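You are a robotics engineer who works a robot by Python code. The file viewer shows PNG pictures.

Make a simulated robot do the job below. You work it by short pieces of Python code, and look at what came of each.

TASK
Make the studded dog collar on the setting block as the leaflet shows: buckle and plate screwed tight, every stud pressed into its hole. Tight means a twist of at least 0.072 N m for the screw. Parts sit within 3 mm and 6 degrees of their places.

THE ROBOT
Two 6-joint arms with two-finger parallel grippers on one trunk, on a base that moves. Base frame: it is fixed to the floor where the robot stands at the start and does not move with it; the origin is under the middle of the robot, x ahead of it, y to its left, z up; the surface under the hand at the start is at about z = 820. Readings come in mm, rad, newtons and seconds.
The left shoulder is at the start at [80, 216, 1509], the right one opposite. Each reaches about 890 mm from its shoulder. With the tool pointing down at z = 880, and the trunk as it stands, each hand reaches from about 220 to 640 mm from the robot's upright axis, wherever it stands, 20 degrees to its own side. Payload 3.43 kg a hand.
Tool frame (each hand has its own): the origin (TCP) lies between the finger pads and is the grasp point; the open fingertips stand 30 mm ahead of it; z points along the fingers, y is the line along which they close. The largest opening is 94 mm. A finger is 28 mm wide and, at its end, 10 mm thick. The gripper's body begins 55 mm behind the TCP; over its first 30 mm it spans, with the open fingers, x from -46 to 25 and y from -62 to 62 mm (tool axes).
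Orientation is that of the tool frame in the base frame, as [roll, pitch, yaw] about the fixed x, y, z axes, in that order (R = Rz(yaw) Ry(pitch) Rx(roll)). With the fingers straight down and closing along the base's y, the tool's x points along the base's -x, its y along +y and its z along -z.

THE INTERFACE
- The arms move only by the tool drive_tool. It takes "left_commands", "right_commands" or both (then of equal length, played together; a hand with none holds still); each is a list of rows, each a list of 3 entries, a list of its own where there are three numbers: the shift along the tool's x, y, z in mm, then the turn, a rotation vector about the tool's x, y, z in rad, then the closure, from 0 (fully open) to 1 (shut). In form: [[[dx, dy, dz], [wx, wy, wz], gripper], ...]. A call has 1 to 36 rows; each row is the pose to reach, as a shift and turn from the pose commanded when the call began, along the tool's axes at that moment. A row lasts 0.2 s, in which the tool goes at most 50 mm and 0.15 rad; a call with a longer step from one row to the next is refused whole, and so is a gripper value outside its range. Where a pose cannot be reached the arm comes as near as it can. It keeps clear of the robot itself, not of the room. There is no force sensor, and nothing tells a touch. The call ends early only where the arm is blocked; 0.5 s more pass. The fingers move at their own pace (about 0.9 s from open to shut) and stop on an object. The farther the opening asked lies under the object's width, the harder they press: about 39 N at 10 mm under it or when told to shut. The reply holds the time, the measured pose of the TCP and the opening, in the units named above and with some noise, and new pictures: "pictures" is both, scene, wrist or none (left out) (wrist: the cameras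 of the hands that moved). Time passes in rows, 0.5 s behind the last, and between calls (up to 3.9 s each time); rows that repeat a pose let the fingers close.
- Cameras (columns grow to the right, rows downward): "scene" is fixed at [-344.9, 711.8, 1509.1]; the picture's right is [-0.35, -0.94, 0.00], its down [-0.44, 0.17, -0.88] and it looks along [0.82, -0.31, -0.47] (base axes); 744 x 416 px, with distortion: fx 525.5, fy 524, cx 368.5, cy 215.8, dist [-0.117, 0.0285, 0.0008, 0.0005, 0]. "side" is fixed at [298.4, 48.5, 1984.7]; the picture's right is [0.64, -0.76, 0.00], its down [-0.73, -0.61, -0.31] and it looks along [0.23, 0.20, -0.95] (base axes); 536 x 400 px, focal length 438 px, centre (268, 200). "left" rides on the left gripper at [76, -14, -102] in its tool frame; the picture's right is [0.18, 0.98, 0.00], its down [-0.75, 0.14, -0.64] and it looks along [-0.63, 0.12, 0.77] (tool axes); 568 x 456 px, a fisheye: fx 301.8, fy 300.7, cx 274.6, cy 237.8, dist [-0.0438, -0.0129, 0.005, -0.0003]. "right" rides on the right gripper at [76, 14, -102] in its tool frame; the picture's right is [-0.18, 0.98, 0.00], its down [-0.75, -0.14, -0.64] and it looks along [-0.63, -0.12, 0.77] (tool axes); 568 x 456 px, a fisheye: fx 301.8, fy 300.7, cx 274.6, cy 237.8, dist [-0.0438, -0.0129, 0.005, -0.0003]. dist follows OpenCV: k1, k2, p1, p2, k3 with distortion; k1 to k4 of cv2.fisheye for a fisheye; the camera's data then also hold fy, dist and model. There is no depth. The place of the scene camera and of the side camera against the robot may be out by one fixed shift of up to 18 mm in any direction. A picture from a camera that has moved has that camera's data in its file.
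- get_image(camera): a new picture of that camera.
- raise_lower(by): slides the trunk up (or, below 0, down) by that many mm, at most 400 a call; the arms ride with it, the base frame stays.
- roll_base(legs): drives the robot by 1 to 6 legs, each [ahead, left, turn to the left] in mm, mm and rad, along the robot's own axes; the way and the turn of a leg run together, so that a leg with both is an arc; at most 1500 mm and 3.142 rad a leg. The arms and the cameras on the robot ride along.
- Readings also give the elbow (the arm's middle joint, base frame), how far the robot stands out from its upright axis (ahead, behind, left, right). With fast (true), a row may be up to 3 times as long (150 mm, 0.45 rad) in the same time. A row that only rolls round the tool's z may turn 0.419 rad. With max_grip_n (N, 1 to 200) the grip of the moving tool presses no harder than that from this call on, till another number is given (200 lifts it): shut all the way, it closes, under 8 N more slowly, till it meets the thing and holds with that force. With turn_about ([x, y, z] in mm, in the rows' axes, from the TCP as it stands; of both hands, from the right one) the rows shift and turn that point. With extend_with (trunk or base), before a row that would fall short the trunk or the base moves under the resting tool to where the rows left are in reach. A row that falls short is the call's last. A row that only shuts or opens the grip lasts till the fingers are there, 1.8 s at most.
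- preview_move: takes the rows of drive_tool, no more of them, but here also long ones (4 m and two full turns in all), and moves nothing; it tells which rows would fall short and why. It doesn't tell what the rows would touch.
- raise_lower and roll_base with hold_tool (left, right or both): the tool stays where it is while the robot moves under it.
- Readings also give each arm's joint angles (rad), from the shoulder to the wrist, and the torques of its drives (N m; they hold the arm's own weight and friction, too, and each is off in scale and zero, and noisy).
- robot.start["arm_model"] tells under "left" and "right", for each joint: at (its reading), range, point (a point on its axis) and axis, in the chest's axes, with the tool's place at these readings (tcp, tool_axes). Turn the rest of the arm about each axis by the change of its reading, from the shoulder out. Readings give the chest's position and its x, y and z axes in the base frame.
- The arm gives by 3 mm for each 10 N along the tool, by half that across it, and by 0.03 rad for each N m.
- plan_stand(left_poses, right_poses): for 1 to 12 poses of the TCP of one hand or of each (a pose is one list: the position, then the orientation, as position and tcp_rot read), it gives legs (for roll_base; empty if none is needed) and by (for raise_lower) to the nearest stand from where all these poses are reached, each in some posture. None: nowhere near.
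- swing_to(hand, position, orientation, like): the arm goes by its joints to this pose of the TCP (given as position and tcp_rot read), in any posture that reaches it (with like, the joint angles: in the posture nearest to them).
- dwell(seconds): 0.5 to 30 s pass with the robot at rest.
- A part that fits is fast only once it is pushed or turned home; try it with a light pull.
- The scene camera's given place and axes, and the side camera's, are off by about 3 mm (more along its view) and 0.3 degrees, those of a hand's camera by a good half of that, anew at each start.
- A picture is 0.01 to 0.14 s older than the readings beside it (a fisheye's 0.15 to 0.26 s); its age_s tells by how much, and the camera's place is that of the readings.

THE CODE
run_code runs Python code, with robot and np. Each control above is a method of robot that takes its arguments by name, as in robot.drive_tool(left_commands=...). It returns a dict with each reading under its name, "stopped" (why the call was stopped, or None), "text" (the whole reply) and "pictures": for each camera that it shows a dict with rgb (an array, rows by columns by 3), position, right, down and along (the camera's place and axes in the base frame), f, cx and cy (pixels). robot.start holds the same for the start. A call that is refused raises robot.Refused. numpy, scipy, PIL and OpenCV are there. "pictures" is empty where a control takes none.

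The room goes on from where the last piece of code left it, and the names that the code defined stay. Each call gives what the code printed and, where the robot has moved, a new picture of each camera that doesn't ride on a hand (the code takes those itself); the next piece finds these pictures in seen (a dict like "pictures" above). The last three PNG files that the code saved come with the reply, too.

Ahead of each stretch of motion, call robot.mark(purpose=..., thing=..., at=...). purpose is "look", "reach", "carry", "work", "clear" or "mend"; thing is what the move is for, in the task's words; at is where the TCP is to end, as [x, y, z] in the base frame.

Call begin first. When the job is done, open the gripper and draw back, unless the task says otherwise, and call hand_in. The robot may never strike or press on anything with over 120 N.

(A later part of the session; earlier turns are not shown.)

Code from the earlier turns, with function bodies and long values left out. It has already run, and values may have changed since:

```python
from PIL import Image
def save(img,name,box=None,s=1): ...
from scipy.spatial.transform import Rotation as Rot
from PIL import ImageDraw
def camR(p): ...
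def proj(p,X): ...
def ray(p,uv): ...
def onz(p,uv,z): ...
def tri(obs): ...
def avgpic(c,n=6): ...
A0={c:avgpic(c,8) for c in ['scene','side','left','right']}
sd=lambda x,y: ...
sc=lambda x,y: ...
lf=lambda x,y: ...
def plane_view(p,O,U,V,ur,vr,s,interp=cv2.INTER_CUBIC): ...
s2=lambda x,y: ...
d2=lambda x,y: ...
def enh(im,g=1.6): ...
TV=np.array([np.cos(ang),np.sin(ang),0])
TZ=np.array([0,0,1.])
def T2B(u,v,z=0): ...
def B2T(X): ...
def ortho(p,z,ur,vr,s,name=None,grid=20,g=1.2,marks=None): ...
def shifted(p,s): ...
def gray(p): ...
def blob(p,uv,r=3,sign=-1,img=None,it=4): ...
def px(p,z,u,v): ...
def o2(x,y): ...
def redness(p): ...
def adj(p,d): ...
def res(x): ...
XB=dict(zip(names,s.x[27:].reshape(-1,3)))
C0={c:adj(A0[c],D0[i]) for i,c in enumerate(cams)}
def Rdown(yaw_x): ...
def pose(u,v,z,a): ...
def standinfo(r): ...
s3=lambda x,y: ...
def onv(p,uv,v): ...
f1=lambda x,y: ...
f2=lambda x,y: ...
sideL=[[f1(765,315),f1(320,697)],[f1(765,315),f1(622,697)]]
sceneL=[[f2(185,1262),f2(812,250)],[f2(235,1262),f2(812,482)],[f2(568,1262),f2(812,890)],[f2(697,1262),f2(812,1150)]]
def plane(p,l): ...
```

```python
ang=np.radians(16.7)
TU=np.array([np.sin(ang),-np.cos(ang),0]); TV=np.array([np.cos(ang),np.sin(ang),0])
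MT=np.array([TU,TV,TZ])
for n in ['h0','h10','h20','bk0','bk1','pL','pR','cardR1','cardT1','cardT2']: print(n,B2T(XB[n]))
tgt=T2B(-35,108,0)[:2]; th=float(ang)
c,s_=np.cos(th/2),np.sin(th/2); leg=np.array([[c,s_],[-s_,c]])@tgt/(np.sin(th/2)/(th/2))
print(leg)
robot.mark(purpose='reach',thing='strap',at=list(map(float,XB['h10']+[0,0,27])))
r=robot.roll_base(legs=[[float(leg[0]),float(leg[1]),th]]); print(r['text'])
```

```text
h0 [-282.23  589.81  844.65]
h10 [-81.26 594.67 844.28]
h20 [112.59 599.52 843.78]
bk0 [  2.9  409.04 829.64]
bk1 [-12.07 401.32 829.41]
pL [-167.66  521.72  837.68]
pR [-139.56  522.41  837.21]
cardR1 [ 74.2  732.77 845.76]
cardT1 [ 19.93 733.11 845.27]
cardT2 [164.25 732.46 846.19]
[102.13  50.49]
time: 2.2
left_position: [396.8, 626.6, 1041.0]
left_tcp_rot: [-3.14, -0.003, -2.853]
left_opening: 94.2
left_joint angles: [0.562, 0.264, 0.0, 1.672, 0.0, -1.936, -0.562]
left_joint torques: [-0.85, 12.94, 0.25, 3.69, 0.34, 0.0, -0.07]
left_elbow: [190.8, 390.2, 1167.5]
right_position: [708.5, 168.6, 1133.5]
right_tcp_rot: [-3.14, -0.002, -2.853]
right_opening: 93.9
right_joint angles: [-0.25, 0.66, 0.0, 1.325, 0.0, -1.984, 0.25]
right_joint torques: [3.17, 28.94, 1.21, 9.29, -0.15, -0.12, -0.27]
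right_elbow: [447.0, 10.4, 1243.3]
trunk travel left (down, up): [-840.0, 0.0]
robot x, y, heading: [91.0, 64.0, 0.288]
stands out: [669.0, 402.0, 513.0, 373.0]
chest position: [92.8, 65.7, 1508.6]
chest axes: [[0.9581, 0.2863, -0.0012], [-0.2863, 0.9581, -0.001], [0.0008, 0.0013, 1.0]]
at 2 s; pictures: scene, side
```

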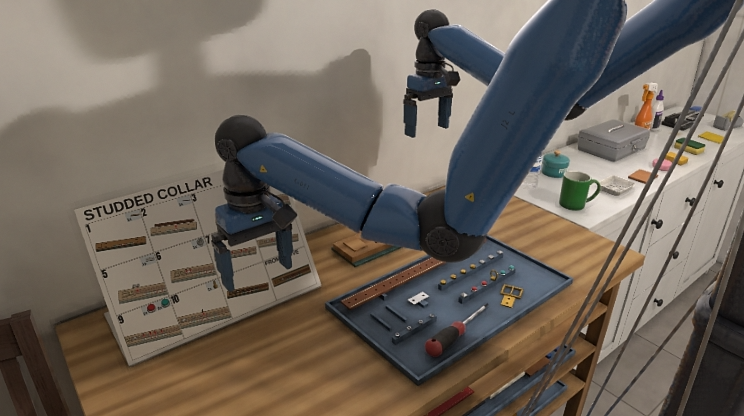

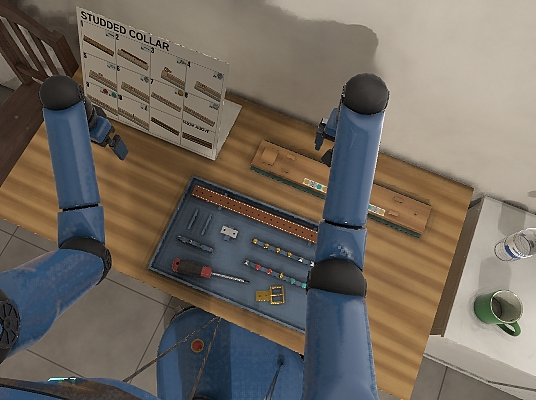

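```python
LOG=[r]
def snap(c,n=4):
    p=avgpic(c,n); p['cam']=c; p.pop('reads'); p['spread']=np.ptp([q['position'] for q in p['all']],axis=0); p.pop('all'); return p
S={}
S['L1']=snap('left');S['R1']=snap('right')
r=robot.raise_lower(by=-135); LOG.append(r); print(r['text'])
S['L2']=snap('left');S['R2']=snap('right')
for k in S: print(k,S[k]['position'],S[k]['spread'],np.round(S[k]['right'],4).tolist(),np.round(S[k]['along'],4).tolist())
def show(p,name,s=2,box=None,g=1.15,marks=None):
    im=Image.fromarray(enh(p['rgb'],g)); box=box or (0,0,im.width,im.height)
    im=im.crop(box); im=im.resize((int(im.width*s),int(im.height*s)),Image.BICUBIC); d=ImageDraw.Draw(im)
    if marks is not None:
        for m in marks:
            x=(m[0]-box[0]+.5)*s-.5;y=(m[1]-box[1]+.5)*s-.5; d.line([x-5,y,x+5,y],fill=(0,255,0)); d.line([x,y-5,x,y+5],fill=(0,255,0))
    im.save(name); return im
show(S['R2'],'a.png',2.5);show(S['L2'],'b.png',2.5);show(S['R1'],'c.png',2.5)
```

```text
time: 4.5
left_position: [396.6, 624.6, 907.7]
left_tcp_rot: [3.141, -0.001, -2.853]
left_opening: 94.2
left_joint angles: [0.562, 0.264, 0.0, 1.674, 0.0, -1.939, -0.562]
left_joint torques: [-0.95, 12.49, -0.28, 4.44, 0.29, 0.2, 0.03]
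left_elbow: [192.5, 393.2, 1034.2]
right_position: [707.5, 167.3, 1000.0]
right_tcp_rot: [-3.142, 0.0, -2.853]
right_opening: 93.9
right_joint angles: [-0.25, 0.661, 0.0, 1.325, 0.0, -1.986, 0.25]
right_joint torques: [2.84, 27.37, 0.98, 10.18, -0.08, -0.06, -0.25]
right_elbow: [445.0, 12.2, 1107.9]
trunk travel left (down, up): [-705.0, 135.0]
robot x, y, heading: [91.0, 63.8, 0.288]
stands out: [668.0, 402.0, 512.0, 373.0]
chest position: [92.3, 64.8, 1372.6]
chest axes: [[0.9582, 0.2861, 0.0], [-0.2861, 0.9582, 0.0], [0.0, 0.0, 1.0]]
L1 [ 328.4  591.  1144.9] [0. 0. 0.] [-0.4581, 0.889, -0.0007] [0.5694, 0.2928, -0.7681]
R1 [ 631.7  159.9 1234.3] [0. 0. 0.] [-0.1059, 0.9944, -0.0009] [0.6364, 0.0672, -0.7685]
L2 [ 327.1  588.6 1010.8] [0. 0. 0.] [-0.4574, 0.8892, -0.0006] [0.5708, 0.2932, -0.767]
R2 [ 632.3  158.8 1101.1] [0. 0. 0.] [-0.1047, 0.9945, -0.0004] [0.6383, 0.0668, -0.767]
at 4 s; pictures: scene, side, a.png, b.png, c.png
```

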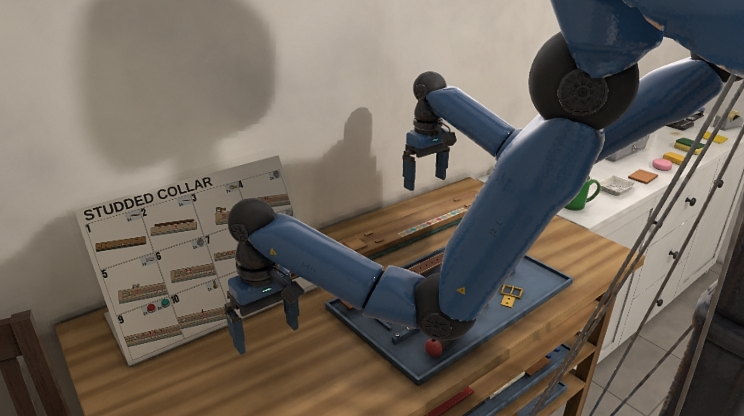

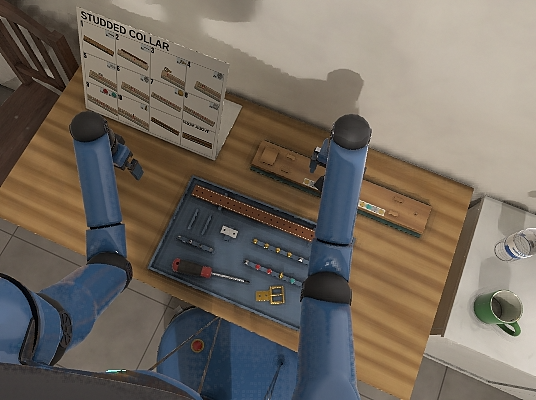

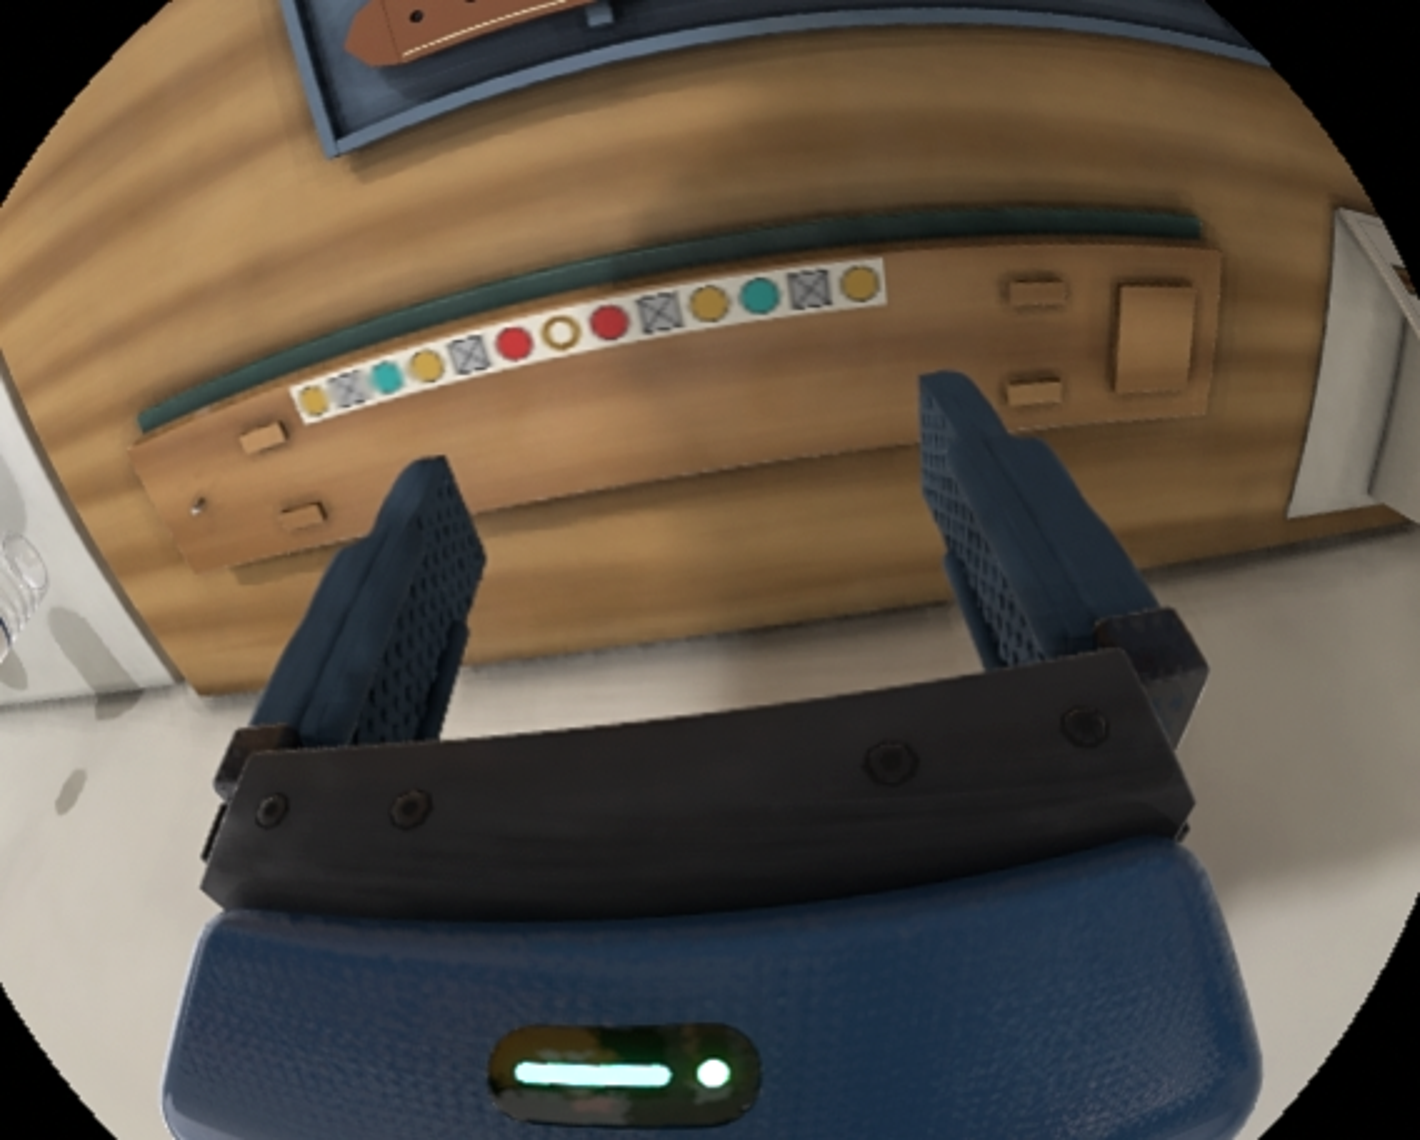

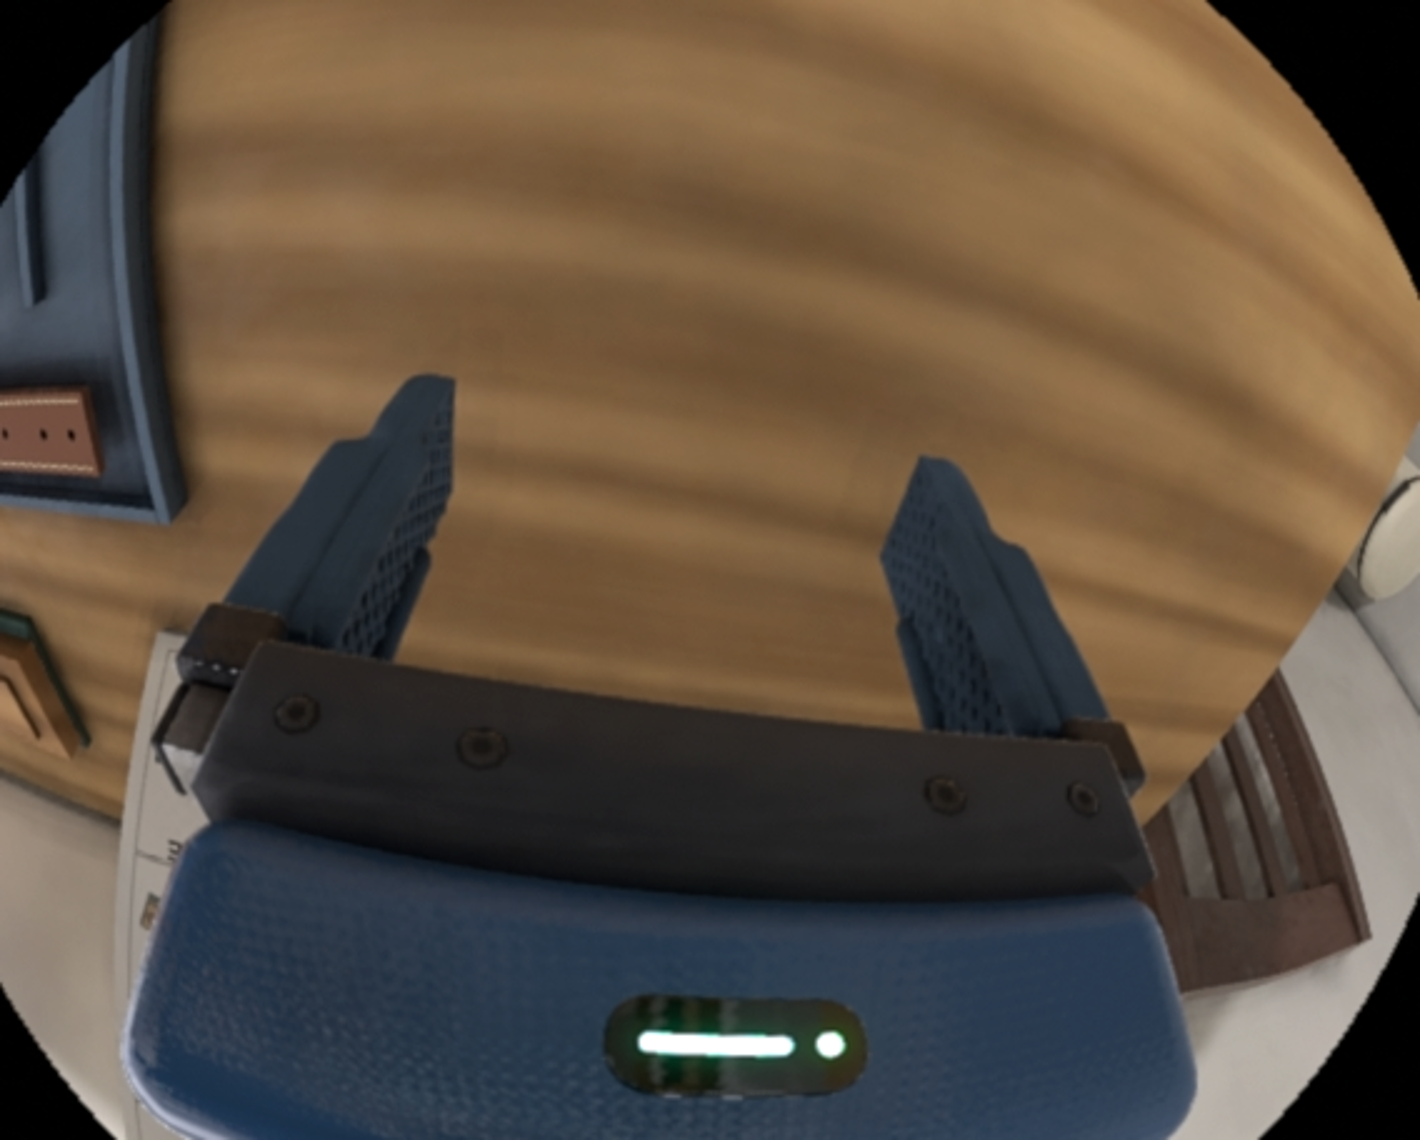

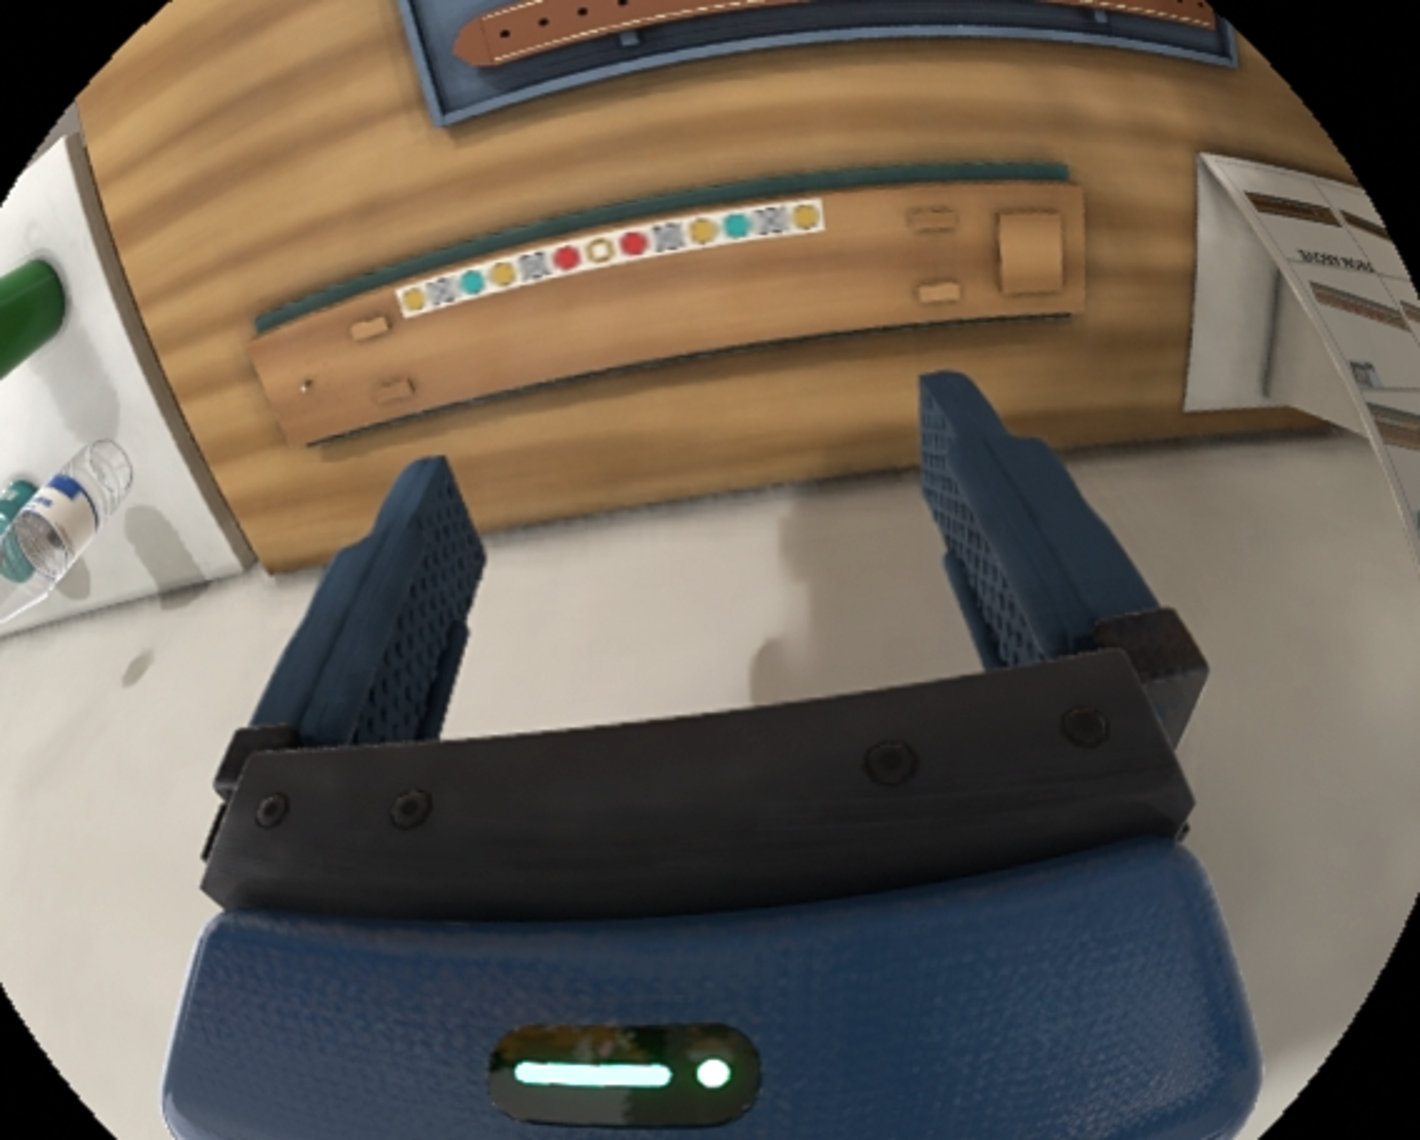

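```python
def mount(h):
    sg=1 if h=='right' else -1
    pos=np.array([76,14*sg,-102.]); al=np.array([-0.6308,-0.1183*sg,0.7669]); al/=np.linalg.norm(al)
    rt=np.cross([0,0,1.],al); rt/=np.linalg.norm(rt); rt=rt if rt[1]>0 else -rt
    dn=np.cross(al,rt)
    p={k:A0[h][k] for k in['f','cx','cy','fy','dist','model']}; p.update(position=pos,right=rt,down=dn,along=al); return p
MN={h:mount(h) for h in['left','right']}
print(MN)
def toolpose_from_cam(p,h):
    m=MN[h]; R=camR(p).T@camR(m); return p['position']-R@m['position'],R
for k,rr in[('L1',LOG[0]),('R1',LOG[0]),('L2',LOG[1]),('R2',LOG[1])]:
    h=S[k]['cam'];t,R=toolpose_from_cam(S[k],h); print(k,t,rr[h+'_position'],np.round(Rot.from_matrix(R).as_euler('xyz'),4).tolist(),rr[h+'_tcp_rot'])
for h in['left','right']:
    t,R=toolpose_from_cam(A0[h],h);print(t,robot.start[h+'_position'],np.round(Rot.from_matrix(R).as_euler('xyz'),4).tolist())
fp=np.array([[x,y,z] for x in(-14,14) for y in(-47,47,-57,57) for z in(30,)]+[[14,y,0] for y in(-47,47)])
show(S['R2'],'a.png',5,(130,130,440,290),1.8,proj(MN['right'],fp))
show(S['L2'],'b.png',5,(130,130,440,290),1.8,proj(MN['left'],fp))
ortho(S['R2'],845.5,(-190,330),(700,830),3.3,'c.png')
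```

```text
{'left': {'f': 301.8, 'cx': 274.6, 'cy': 237.8, 'fy': 300.7, 'dist': array([-0.04, -0.01,  0.01, -0.  ]), 'model': 'fisheye', 'position': array([  76.,  -14., -102.]), 'right': array([ 0.18,  0.98, -0.  ]), 'down': array([-0.75,  0.14, -0.64]), 'along': array([-0.63,  0.12,  0.77])}, 'right': {'f': 301.8, 'cx': 274.6, 'cy': 237.8, 'fy': 300.7, 'dist': array([-0.04, -0.01,  0.01, -0.  ]), 'model': 'fisheye', 'position': array([  76.,   14., -102.]), 'right': array([-0.18,  0.98, -0.  ]), 'down': array([-0.75, -0.14, -0.64]), 'along': array([-0.63, -0.12,  0.77])}}
L1 [ 397.07  626.03 1042.76] [396.8, 626.6, 1041.0] [-3.1405, -0.0017, -2.8511] [-3.14, -0.003, -2.853]
R1 [ 708.28  168.22 1132.11] [708.5, 168.6, 1133.5] [-3.1412, -0.0026, -2.8501] [-3.14, -0.002, -2.853]
L2 [395.94 623.67 908.79] [396.6, 624.6, 907.7] [-3.141, -0.0001, -2.8519] [3.141, -0.001, -2.853]
R2 [709.12 167.09 999.09] [707.5, 167.3, 1000.0] [-3.1412, -0.0002, -2.8513] [-3.142, 0.0, -2.853]
[ 453.06  449.2  1044.44] [451.6, 450.5, 1043.4] [3.1416, 0.0006, 3.1416]
[ 620.49  -78.41 1134.02] [619.0, -76.7, 1133.7] [-3.1408, -0.0012, -3.1406]
at 4 s; pictures: a.png, b.png, c.png
```

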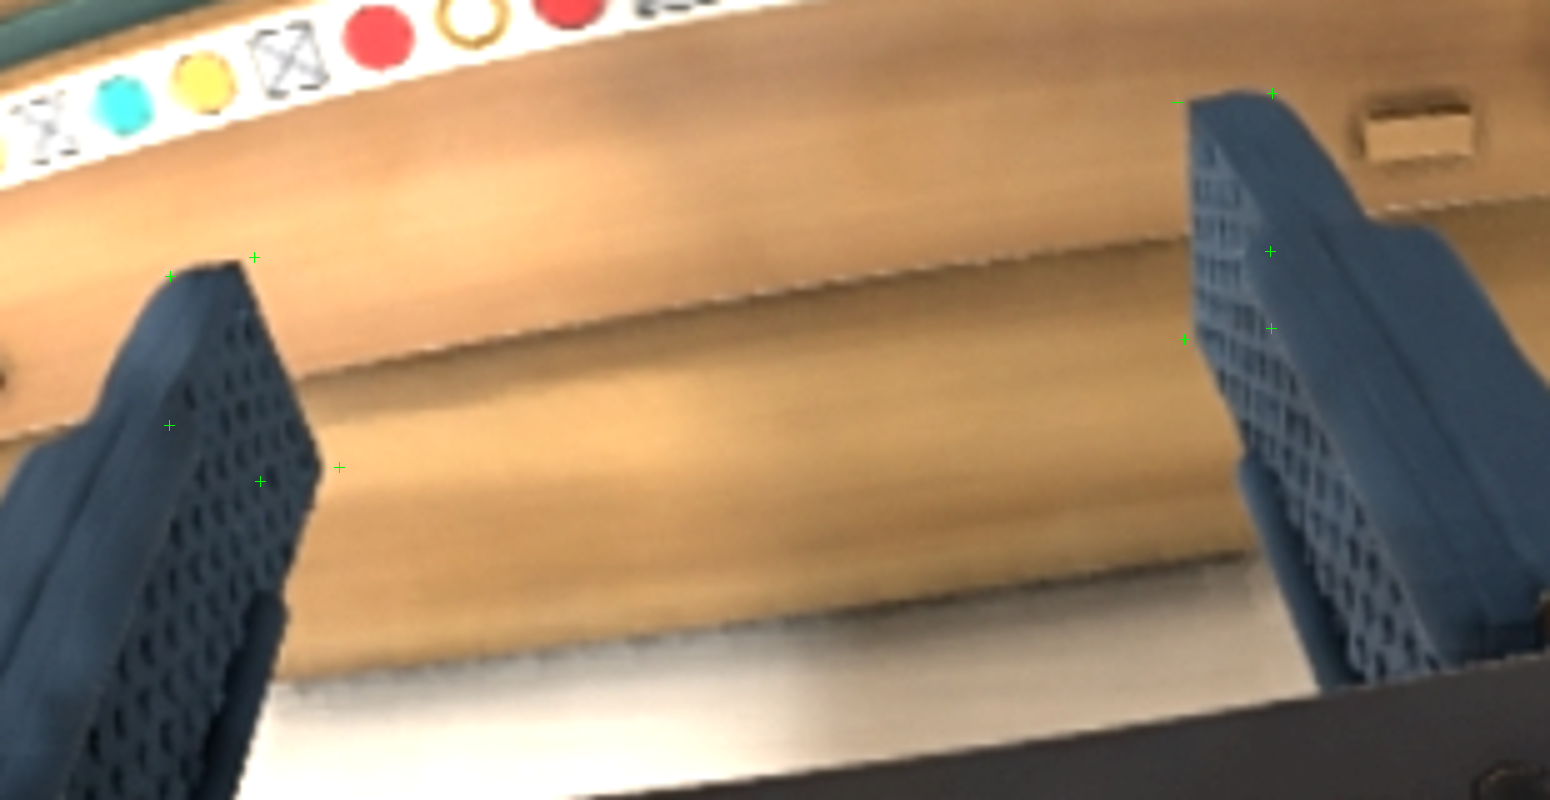

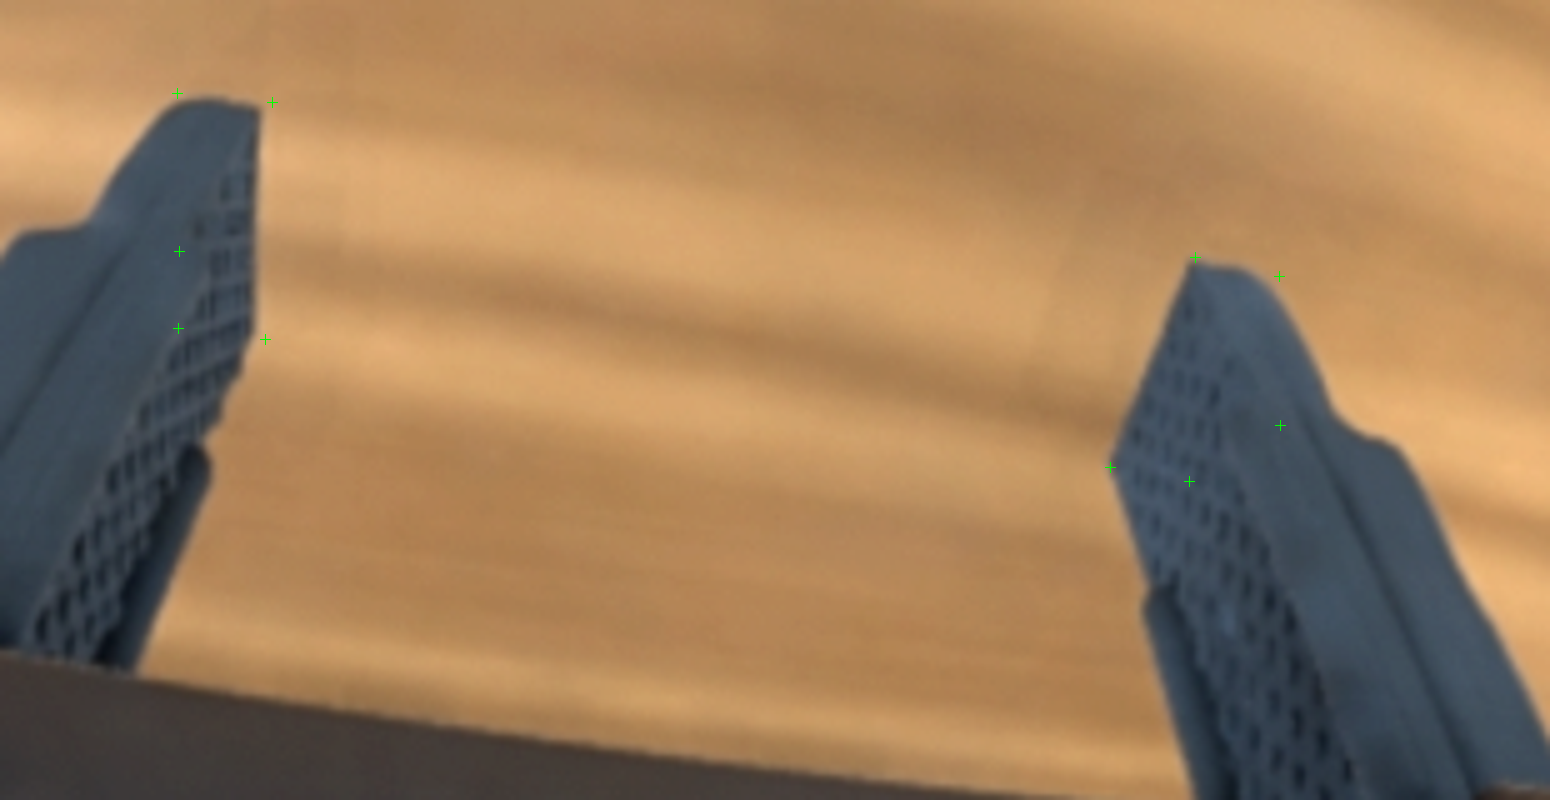

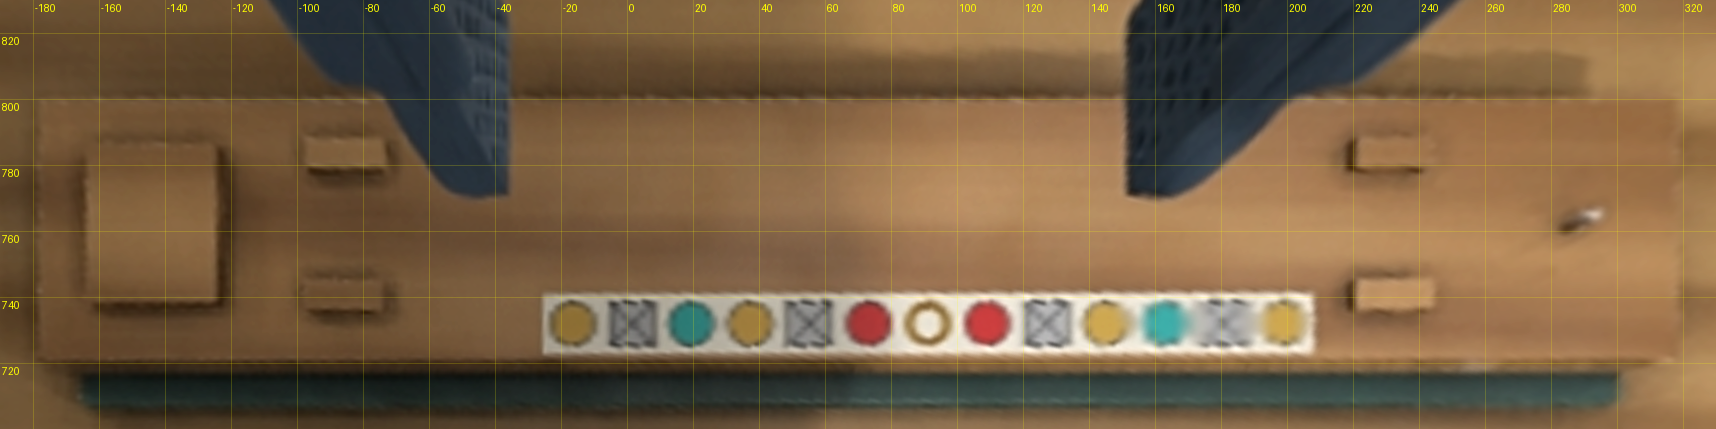

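```python
def tile(ims,name,cols=2):
    w=max(i.width for i in ims);h=max(i.height for i in ims);rows=(len(ims)+cols-1)//cols
    I=Image.new('RGB',(w*cols,h*rows))
    for k,i in enumerate(ims): I.paste(i,((k%cols)*w,(k//cols)*h))
    I.save(name)
tile([ortho(S[k],845.5,ur,(715,805),6,grid=10,g=1.5) for k in['R2','R1'] for ur in[(-180,-20),(170,330)]],'a.png')
tile([show(S['L2'],'t.png',10,(0,130,80,220),1.4),show(S['R2'],'t.png',10,(130,0,210,50),1.4)],'b.png')
```

```text
at 4 s; pictures: a.png, t.png, b.png
```

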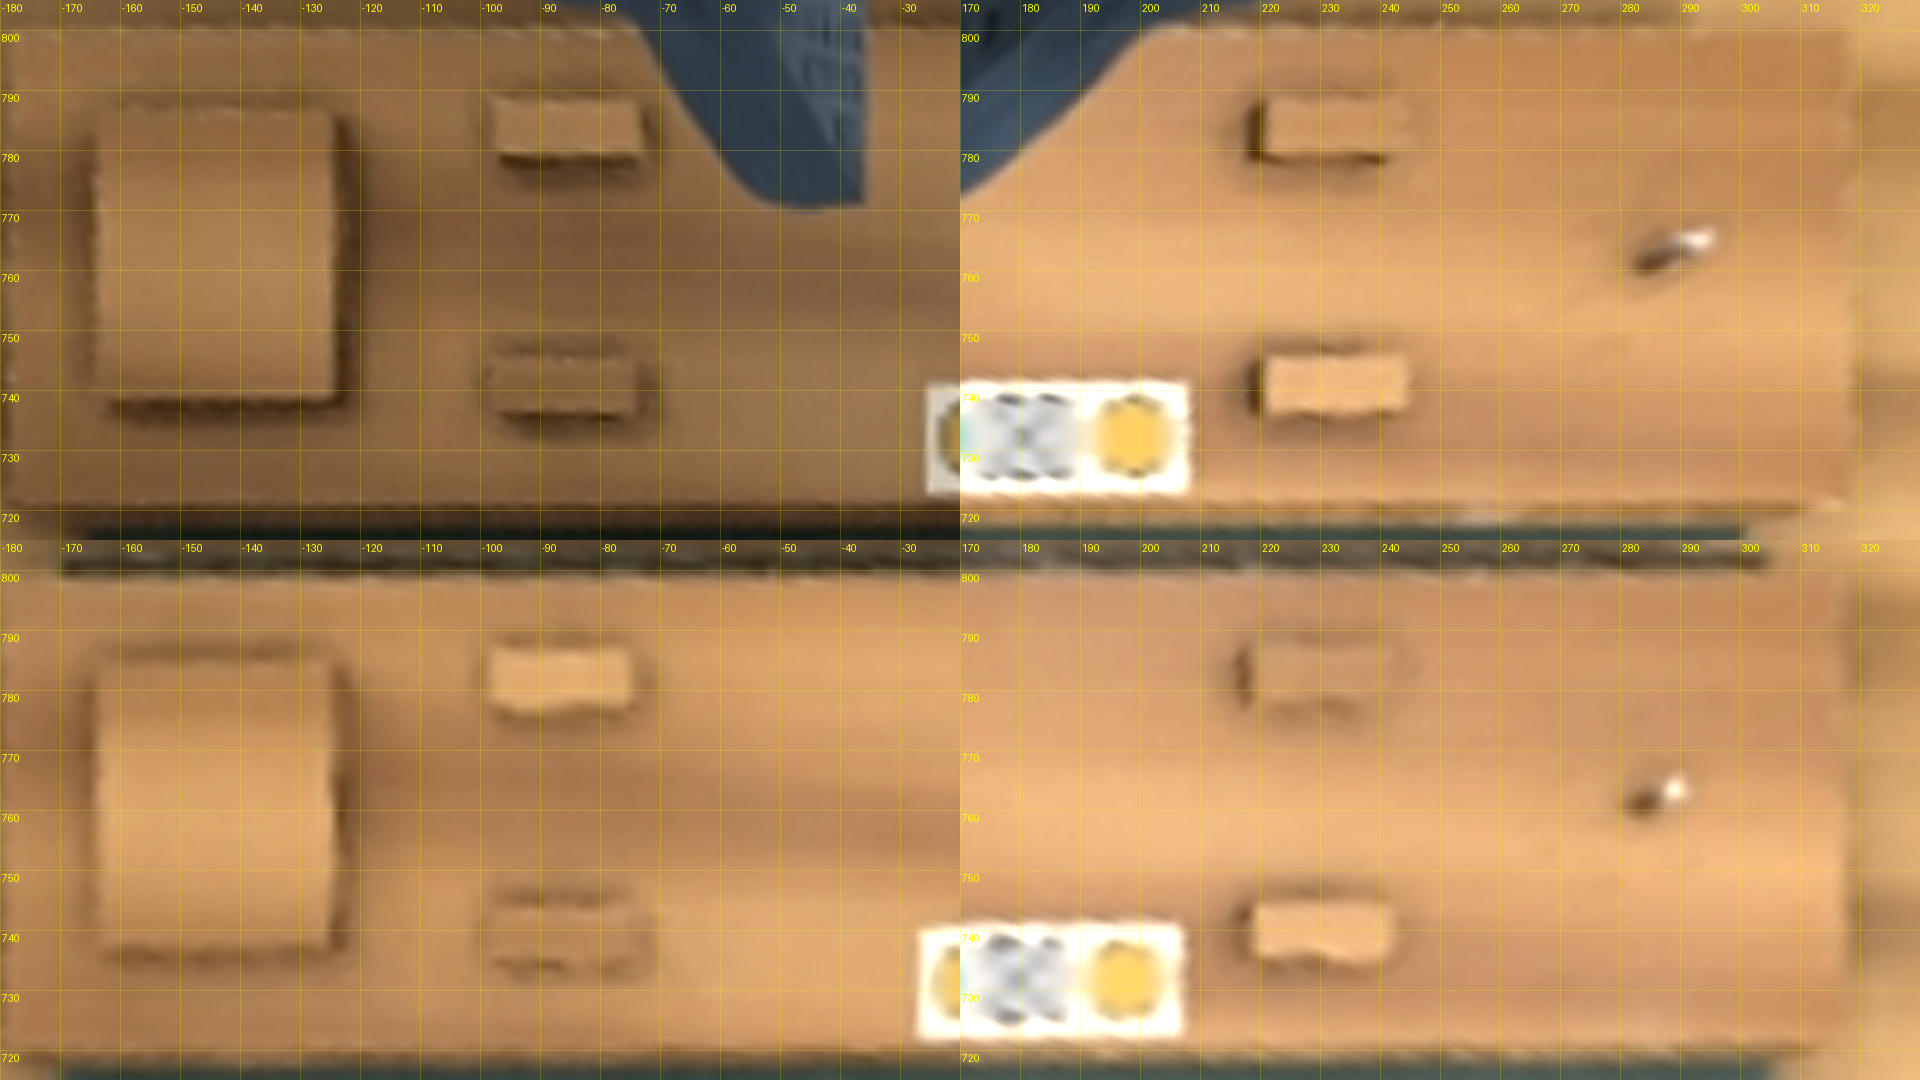

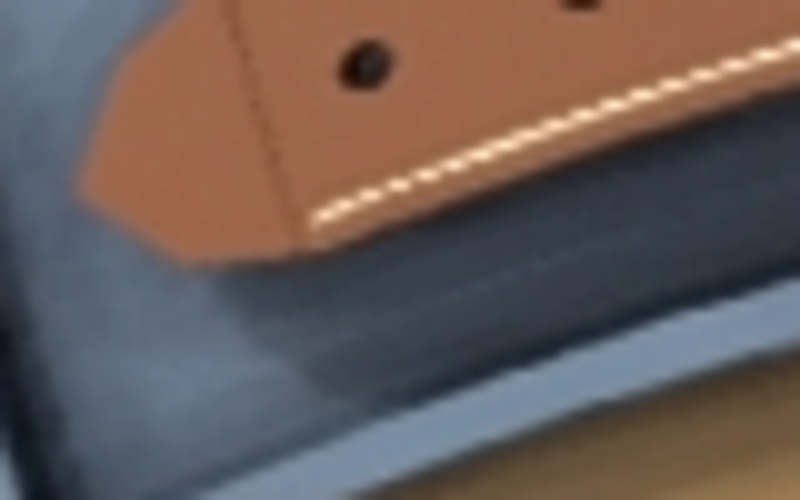

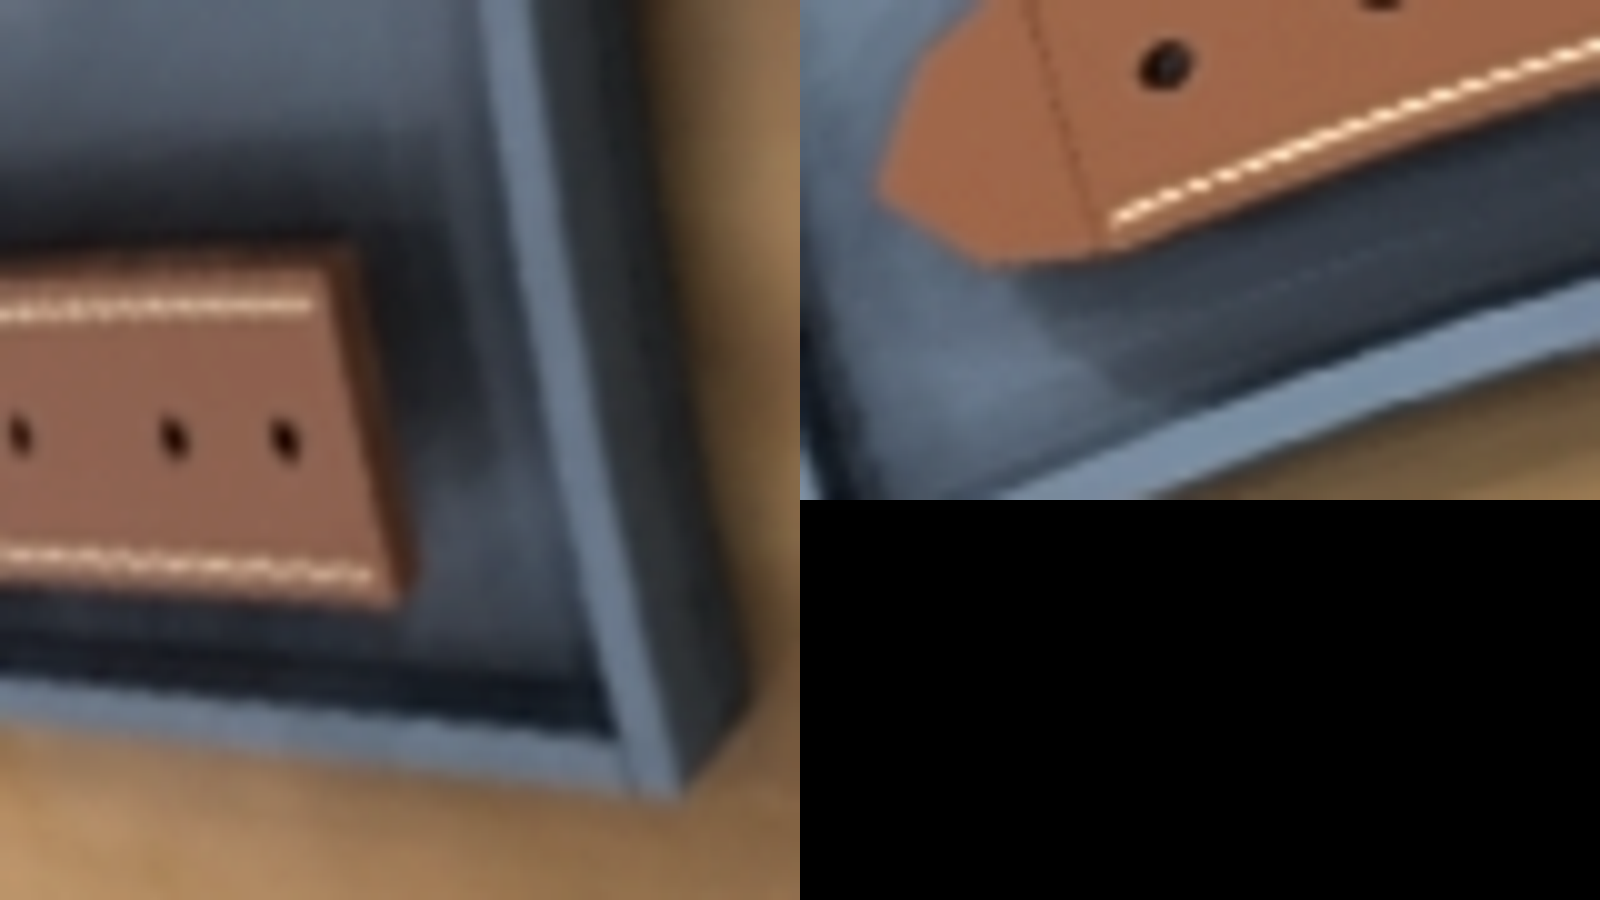

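```python
from scipy.spatial.transform import Slerp
hd=0.2888; Rb=Rot.from_euler('z',hd).as_matrix(); pb=np.array([92.0,64.5,0])
R0=np.diag([-1.,1,-1])
CMD={'left':[pb+Rb@[451.8,450,908.3],Rb@R0,0.],'right':[pb+Rb@[619.5,-78.3,999.2],Rb@R0,0.]}
def cl(op): return float(np.clip(1-op/94.,0,1))
def RD(a): return Rdown(np.radians(a))
def dense(start,wps,blend=25,n=60):
    pts=[start]+wps; P_=np.array([w[0] for w in pts],float); G=np.array([w[2] for w in pts],float)
    # polyline param t in [0,N], corners rounded
    N=len(wps); t=np.linspace(0,N,N*n+1); i=np.minimum(t.astype(int),N-1); f=t-i
    X=P_[i]+(P_[i+1]-P_[i])*f[:,None]
    for k in range(1,N):
        la=np.linalg.norm(P_[k]-P_[k-1]);lb=np.linalg.norm(P_[k+1]-P_[k])
        b=blend[k-1] if hasattr(blend,'__len__') else blend
        if la<1e-6 or lb<1e-6 or b<=0: continue
        fa=min(b/la,.5 if k>1 else .7);fb=min(b/lb,.5 if k<N-1 else .7)
        A=P_[k]+(P_[k-1]-P_[k])*fa;B=P_[k]+(P_[k+1]-P_[k])*fb
        m=(t>k-fa)&(t<k+fb); s_=np.where(t[m]<k,.5*(t[m]-(k-fa))/fa,.5+.5*(t[m]-k)/fb)[:,None]
        X[m]=(1-s_)**2*A+2*s_*(1-s_)*P_[k]+s_**2*B
    Rs=Slerp(np.arange(N+1),Rot.from_matrix(np.array([w[1] for w in pts])))(t)
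    return t,X,Rs,np.interp(t,np.arange(N+1),G)
def plan(h,wps,v=42,w=0.135,blend=25,vs=None,ease=2,minrows=1,start=None):
    st=start or CMD[h]; W=[];last=st
    for q in wps:
        q=list(q)+[None]*(3-len(q)); last=[np.array(q[0],float) if q[0] is not None else last[0],q[1] if q[1] is not None else last[1],q[2] if q[2] is not None else last[2]]; W.append(last)
    t,X,Rs,G=dense(st,W,blend)
    dp=np.linalg.norm(np.diff(X,axis=0),axis=1); da=(Rs[:-1].inv()*Rs[1:]).magnitude()
    vv=np.full(len(dp),float(v))
    if vs is not None: vv=np.array(vs,float)[np.minimum(t[:-1].astype(int),len(W)-1)]
    c=np.maximum(np.maximum(dp/vv,da/w),np.abs(np.diff(G))/0.22)+1e-9; s_=np.r_[0,np.cumsum(c)]
    n=max(minrows,int(np.ceil(s_[-1])))
    while True:
        k=np.arange(n); sp=np.minimum(1,np.minimum((k+1)/(ease+1e-9+.5),(n-k)/(ease+1e-9+.8))) if ease else np.ones(n)
        if sp.sum()>=s_[-1]: break
        n+=1
    ss=np.cumsum(sp)/sp.sum()*s_[-1]; tt=np.clip(np.interp(ss,s_,t),0,t[-1]); tt[-1]=t[-1]
    Xr=np.stack([np.interp(tt,t,X[:,j]) for j in range(3)],1); Rr=Slerp(t,Rs)(tt).as_matrix(); Gr=np.interp(tt,t,G)
    return [[Xr[j],Rr[j],float(Gr[j])] for j in range(n)]
def torows(st,path):
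    p0,Rc=st[0],st[1]
    return [[[float(x) for x in Rc.T@(p-p0)],[float(x) for x in Rot.from_matrix(Rc.T@R).as_rotvec()],float(np.clip(g,0,1))] for p,R,g in path]
HIST=[]
def rdR(r,h): return Rot.from_euler('xyz',r[h+'_tcp_rot']).as_matrix()
def report(r,hs):
    for h in hs:
        e=np.array(r[h+'_position'])-CMD[h][0]; ea=Rot.from_matrix(rdR(r,h)@CMD[h][1].T).as_rotvec()
        print(h,'t',r['time'],'cmd',B2T(CMD[h][0]),'err',MT@e,'mrad',MT@ea*1000,'open',r[h+'_opening'],'q',r[h+'_joint angles'],'tq',r[h+'_joint torques'],'chest',r['chest position'][2],'STOP '+str(r['stopped']) if r['stopped'] else '')
def run(left=None,right=None,quiet=False,**kw):
    paths={h:list(p) for h,p in(('left',left),('right',right)) if p is not None}
    n=max(len(p) for p in paths.values())
    for p in paths.values(): p+= [p[-1]]*(n-len(p))
    for a in range(0,n,36):
        args={h+'_commands':torows(CMD[h],p[a:a+36]) for h,p in paths.items()}
        r=robot.drive_tool(**args,**kw); LOG.append(r)
        for h,p in paths.items(): CMD[h]=list(p[a:a+36][-1]); HIST.append((h,CMD[h][0].copy(),CMD[h][1].copy(),r))
        if r['stopped']:
            print(r['text']); report(r,paths); raise RuntimeError('stopped')
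    if not quiet: report(r,paths)
    extra=[l for l in r['text'].split('\n') if not any(l.startswith(k) for k in('time','left_','right_','trunk travel','robot x','stands','chest'))]
    if extra: print(extra)
    return r
def prev(left=None,right=None):
    paths={h:list(p) for h,p in(('left',left),('right',right)) if p is not None}
    n=max(len(p) for p in paths.values())
    for p in paths.values(): p+= [p[-1]]*(n-len(p))
    idx=np.unique(np.linspace(0,n-1,min(n,36)).round().astype(int))
    r=robot.preview_move(**{h+'_commands':torows(CMD[h],[p[i] for i in idx]) for h,p in paths.items()}); print('preview',n,'rows:',r['text']); return r
def mark(purpose,thing,at): robot.mark(purpose=purpose,thing=thing,at=[float(x) for x in at])
sa=np.degrees(np.arctan2(*(B2T(XB['h20'])-B2T(XB['h0']))[[1,0]])); print(sa)
pth=plan('right',[(T2B(-81.3,594.7,900),RD(sa),cl(46))])
prev(right=pth)
print(B2T(CMD['right'][0]),B2T(CMD['left'][0]))
```

```text
1.4085066784414801
preview 14 rows: every row is in reach
[ 44.61 725.94 999.2 ] [-484.13  559.65  908.3 ]
at 4 s; pictures: scene, side
```

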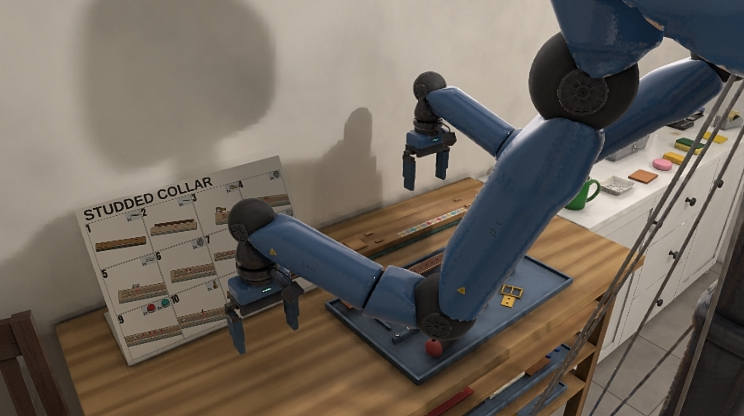

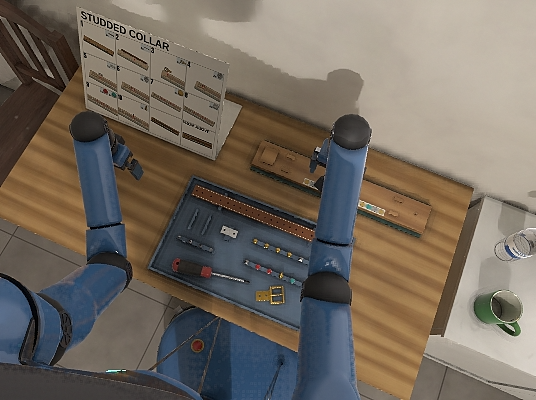

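```python
mark('reach','strap',T2B(-81.3,594.7,871))
pth=plan('right',[(T2B(-81.3,594.7,925),RD(sa),cl(50)),(T2B(-81.3,594.7,896),RD(sa),cl(46))])
r=run(right=pth)
def look(h,key,n=4):
    p=snap(h,n); p['cmd']=[CMD[h][0].copy(),CMD[h][1].copy()]; p['read']=LOG[-1]; S[key]=p
    t,R=toolpose_from_cam(p,h); print(key,'campose-cmd',MT@(t-CMD[h][0]),MT@Rot.from_matrix(R@CMD[h][1].T).as_rotvec()*1000)
    return p
p=look('right','R3'); show(p,'a.png',2.5); ortho(p,844.3,(-190,30),(480,680),6,'b.png',grid=10)
```

```text
right t 8.6 cmd [-81.3 594.7 896. ] err [ 0.11 -0.2  -1.  ] mrad [4.57 1.11 0.74] open 46.1 q [-0.571, 0.379, 0.0, 1.466, -0.002, -1.843, -1.026] tq [3.25, 23.49, 1.28, 9.63, 0.09, -0.24, -0.24] chest 1372.6 
["right joints allow a turn about the tool's z of: [4.014, -1.92]"]
R3 campose-cmd [0.04 0.18 0.21] [ 3.4   0.84 -0.66]
at 9 s; pictures: scene, side, a.png, b.png
```

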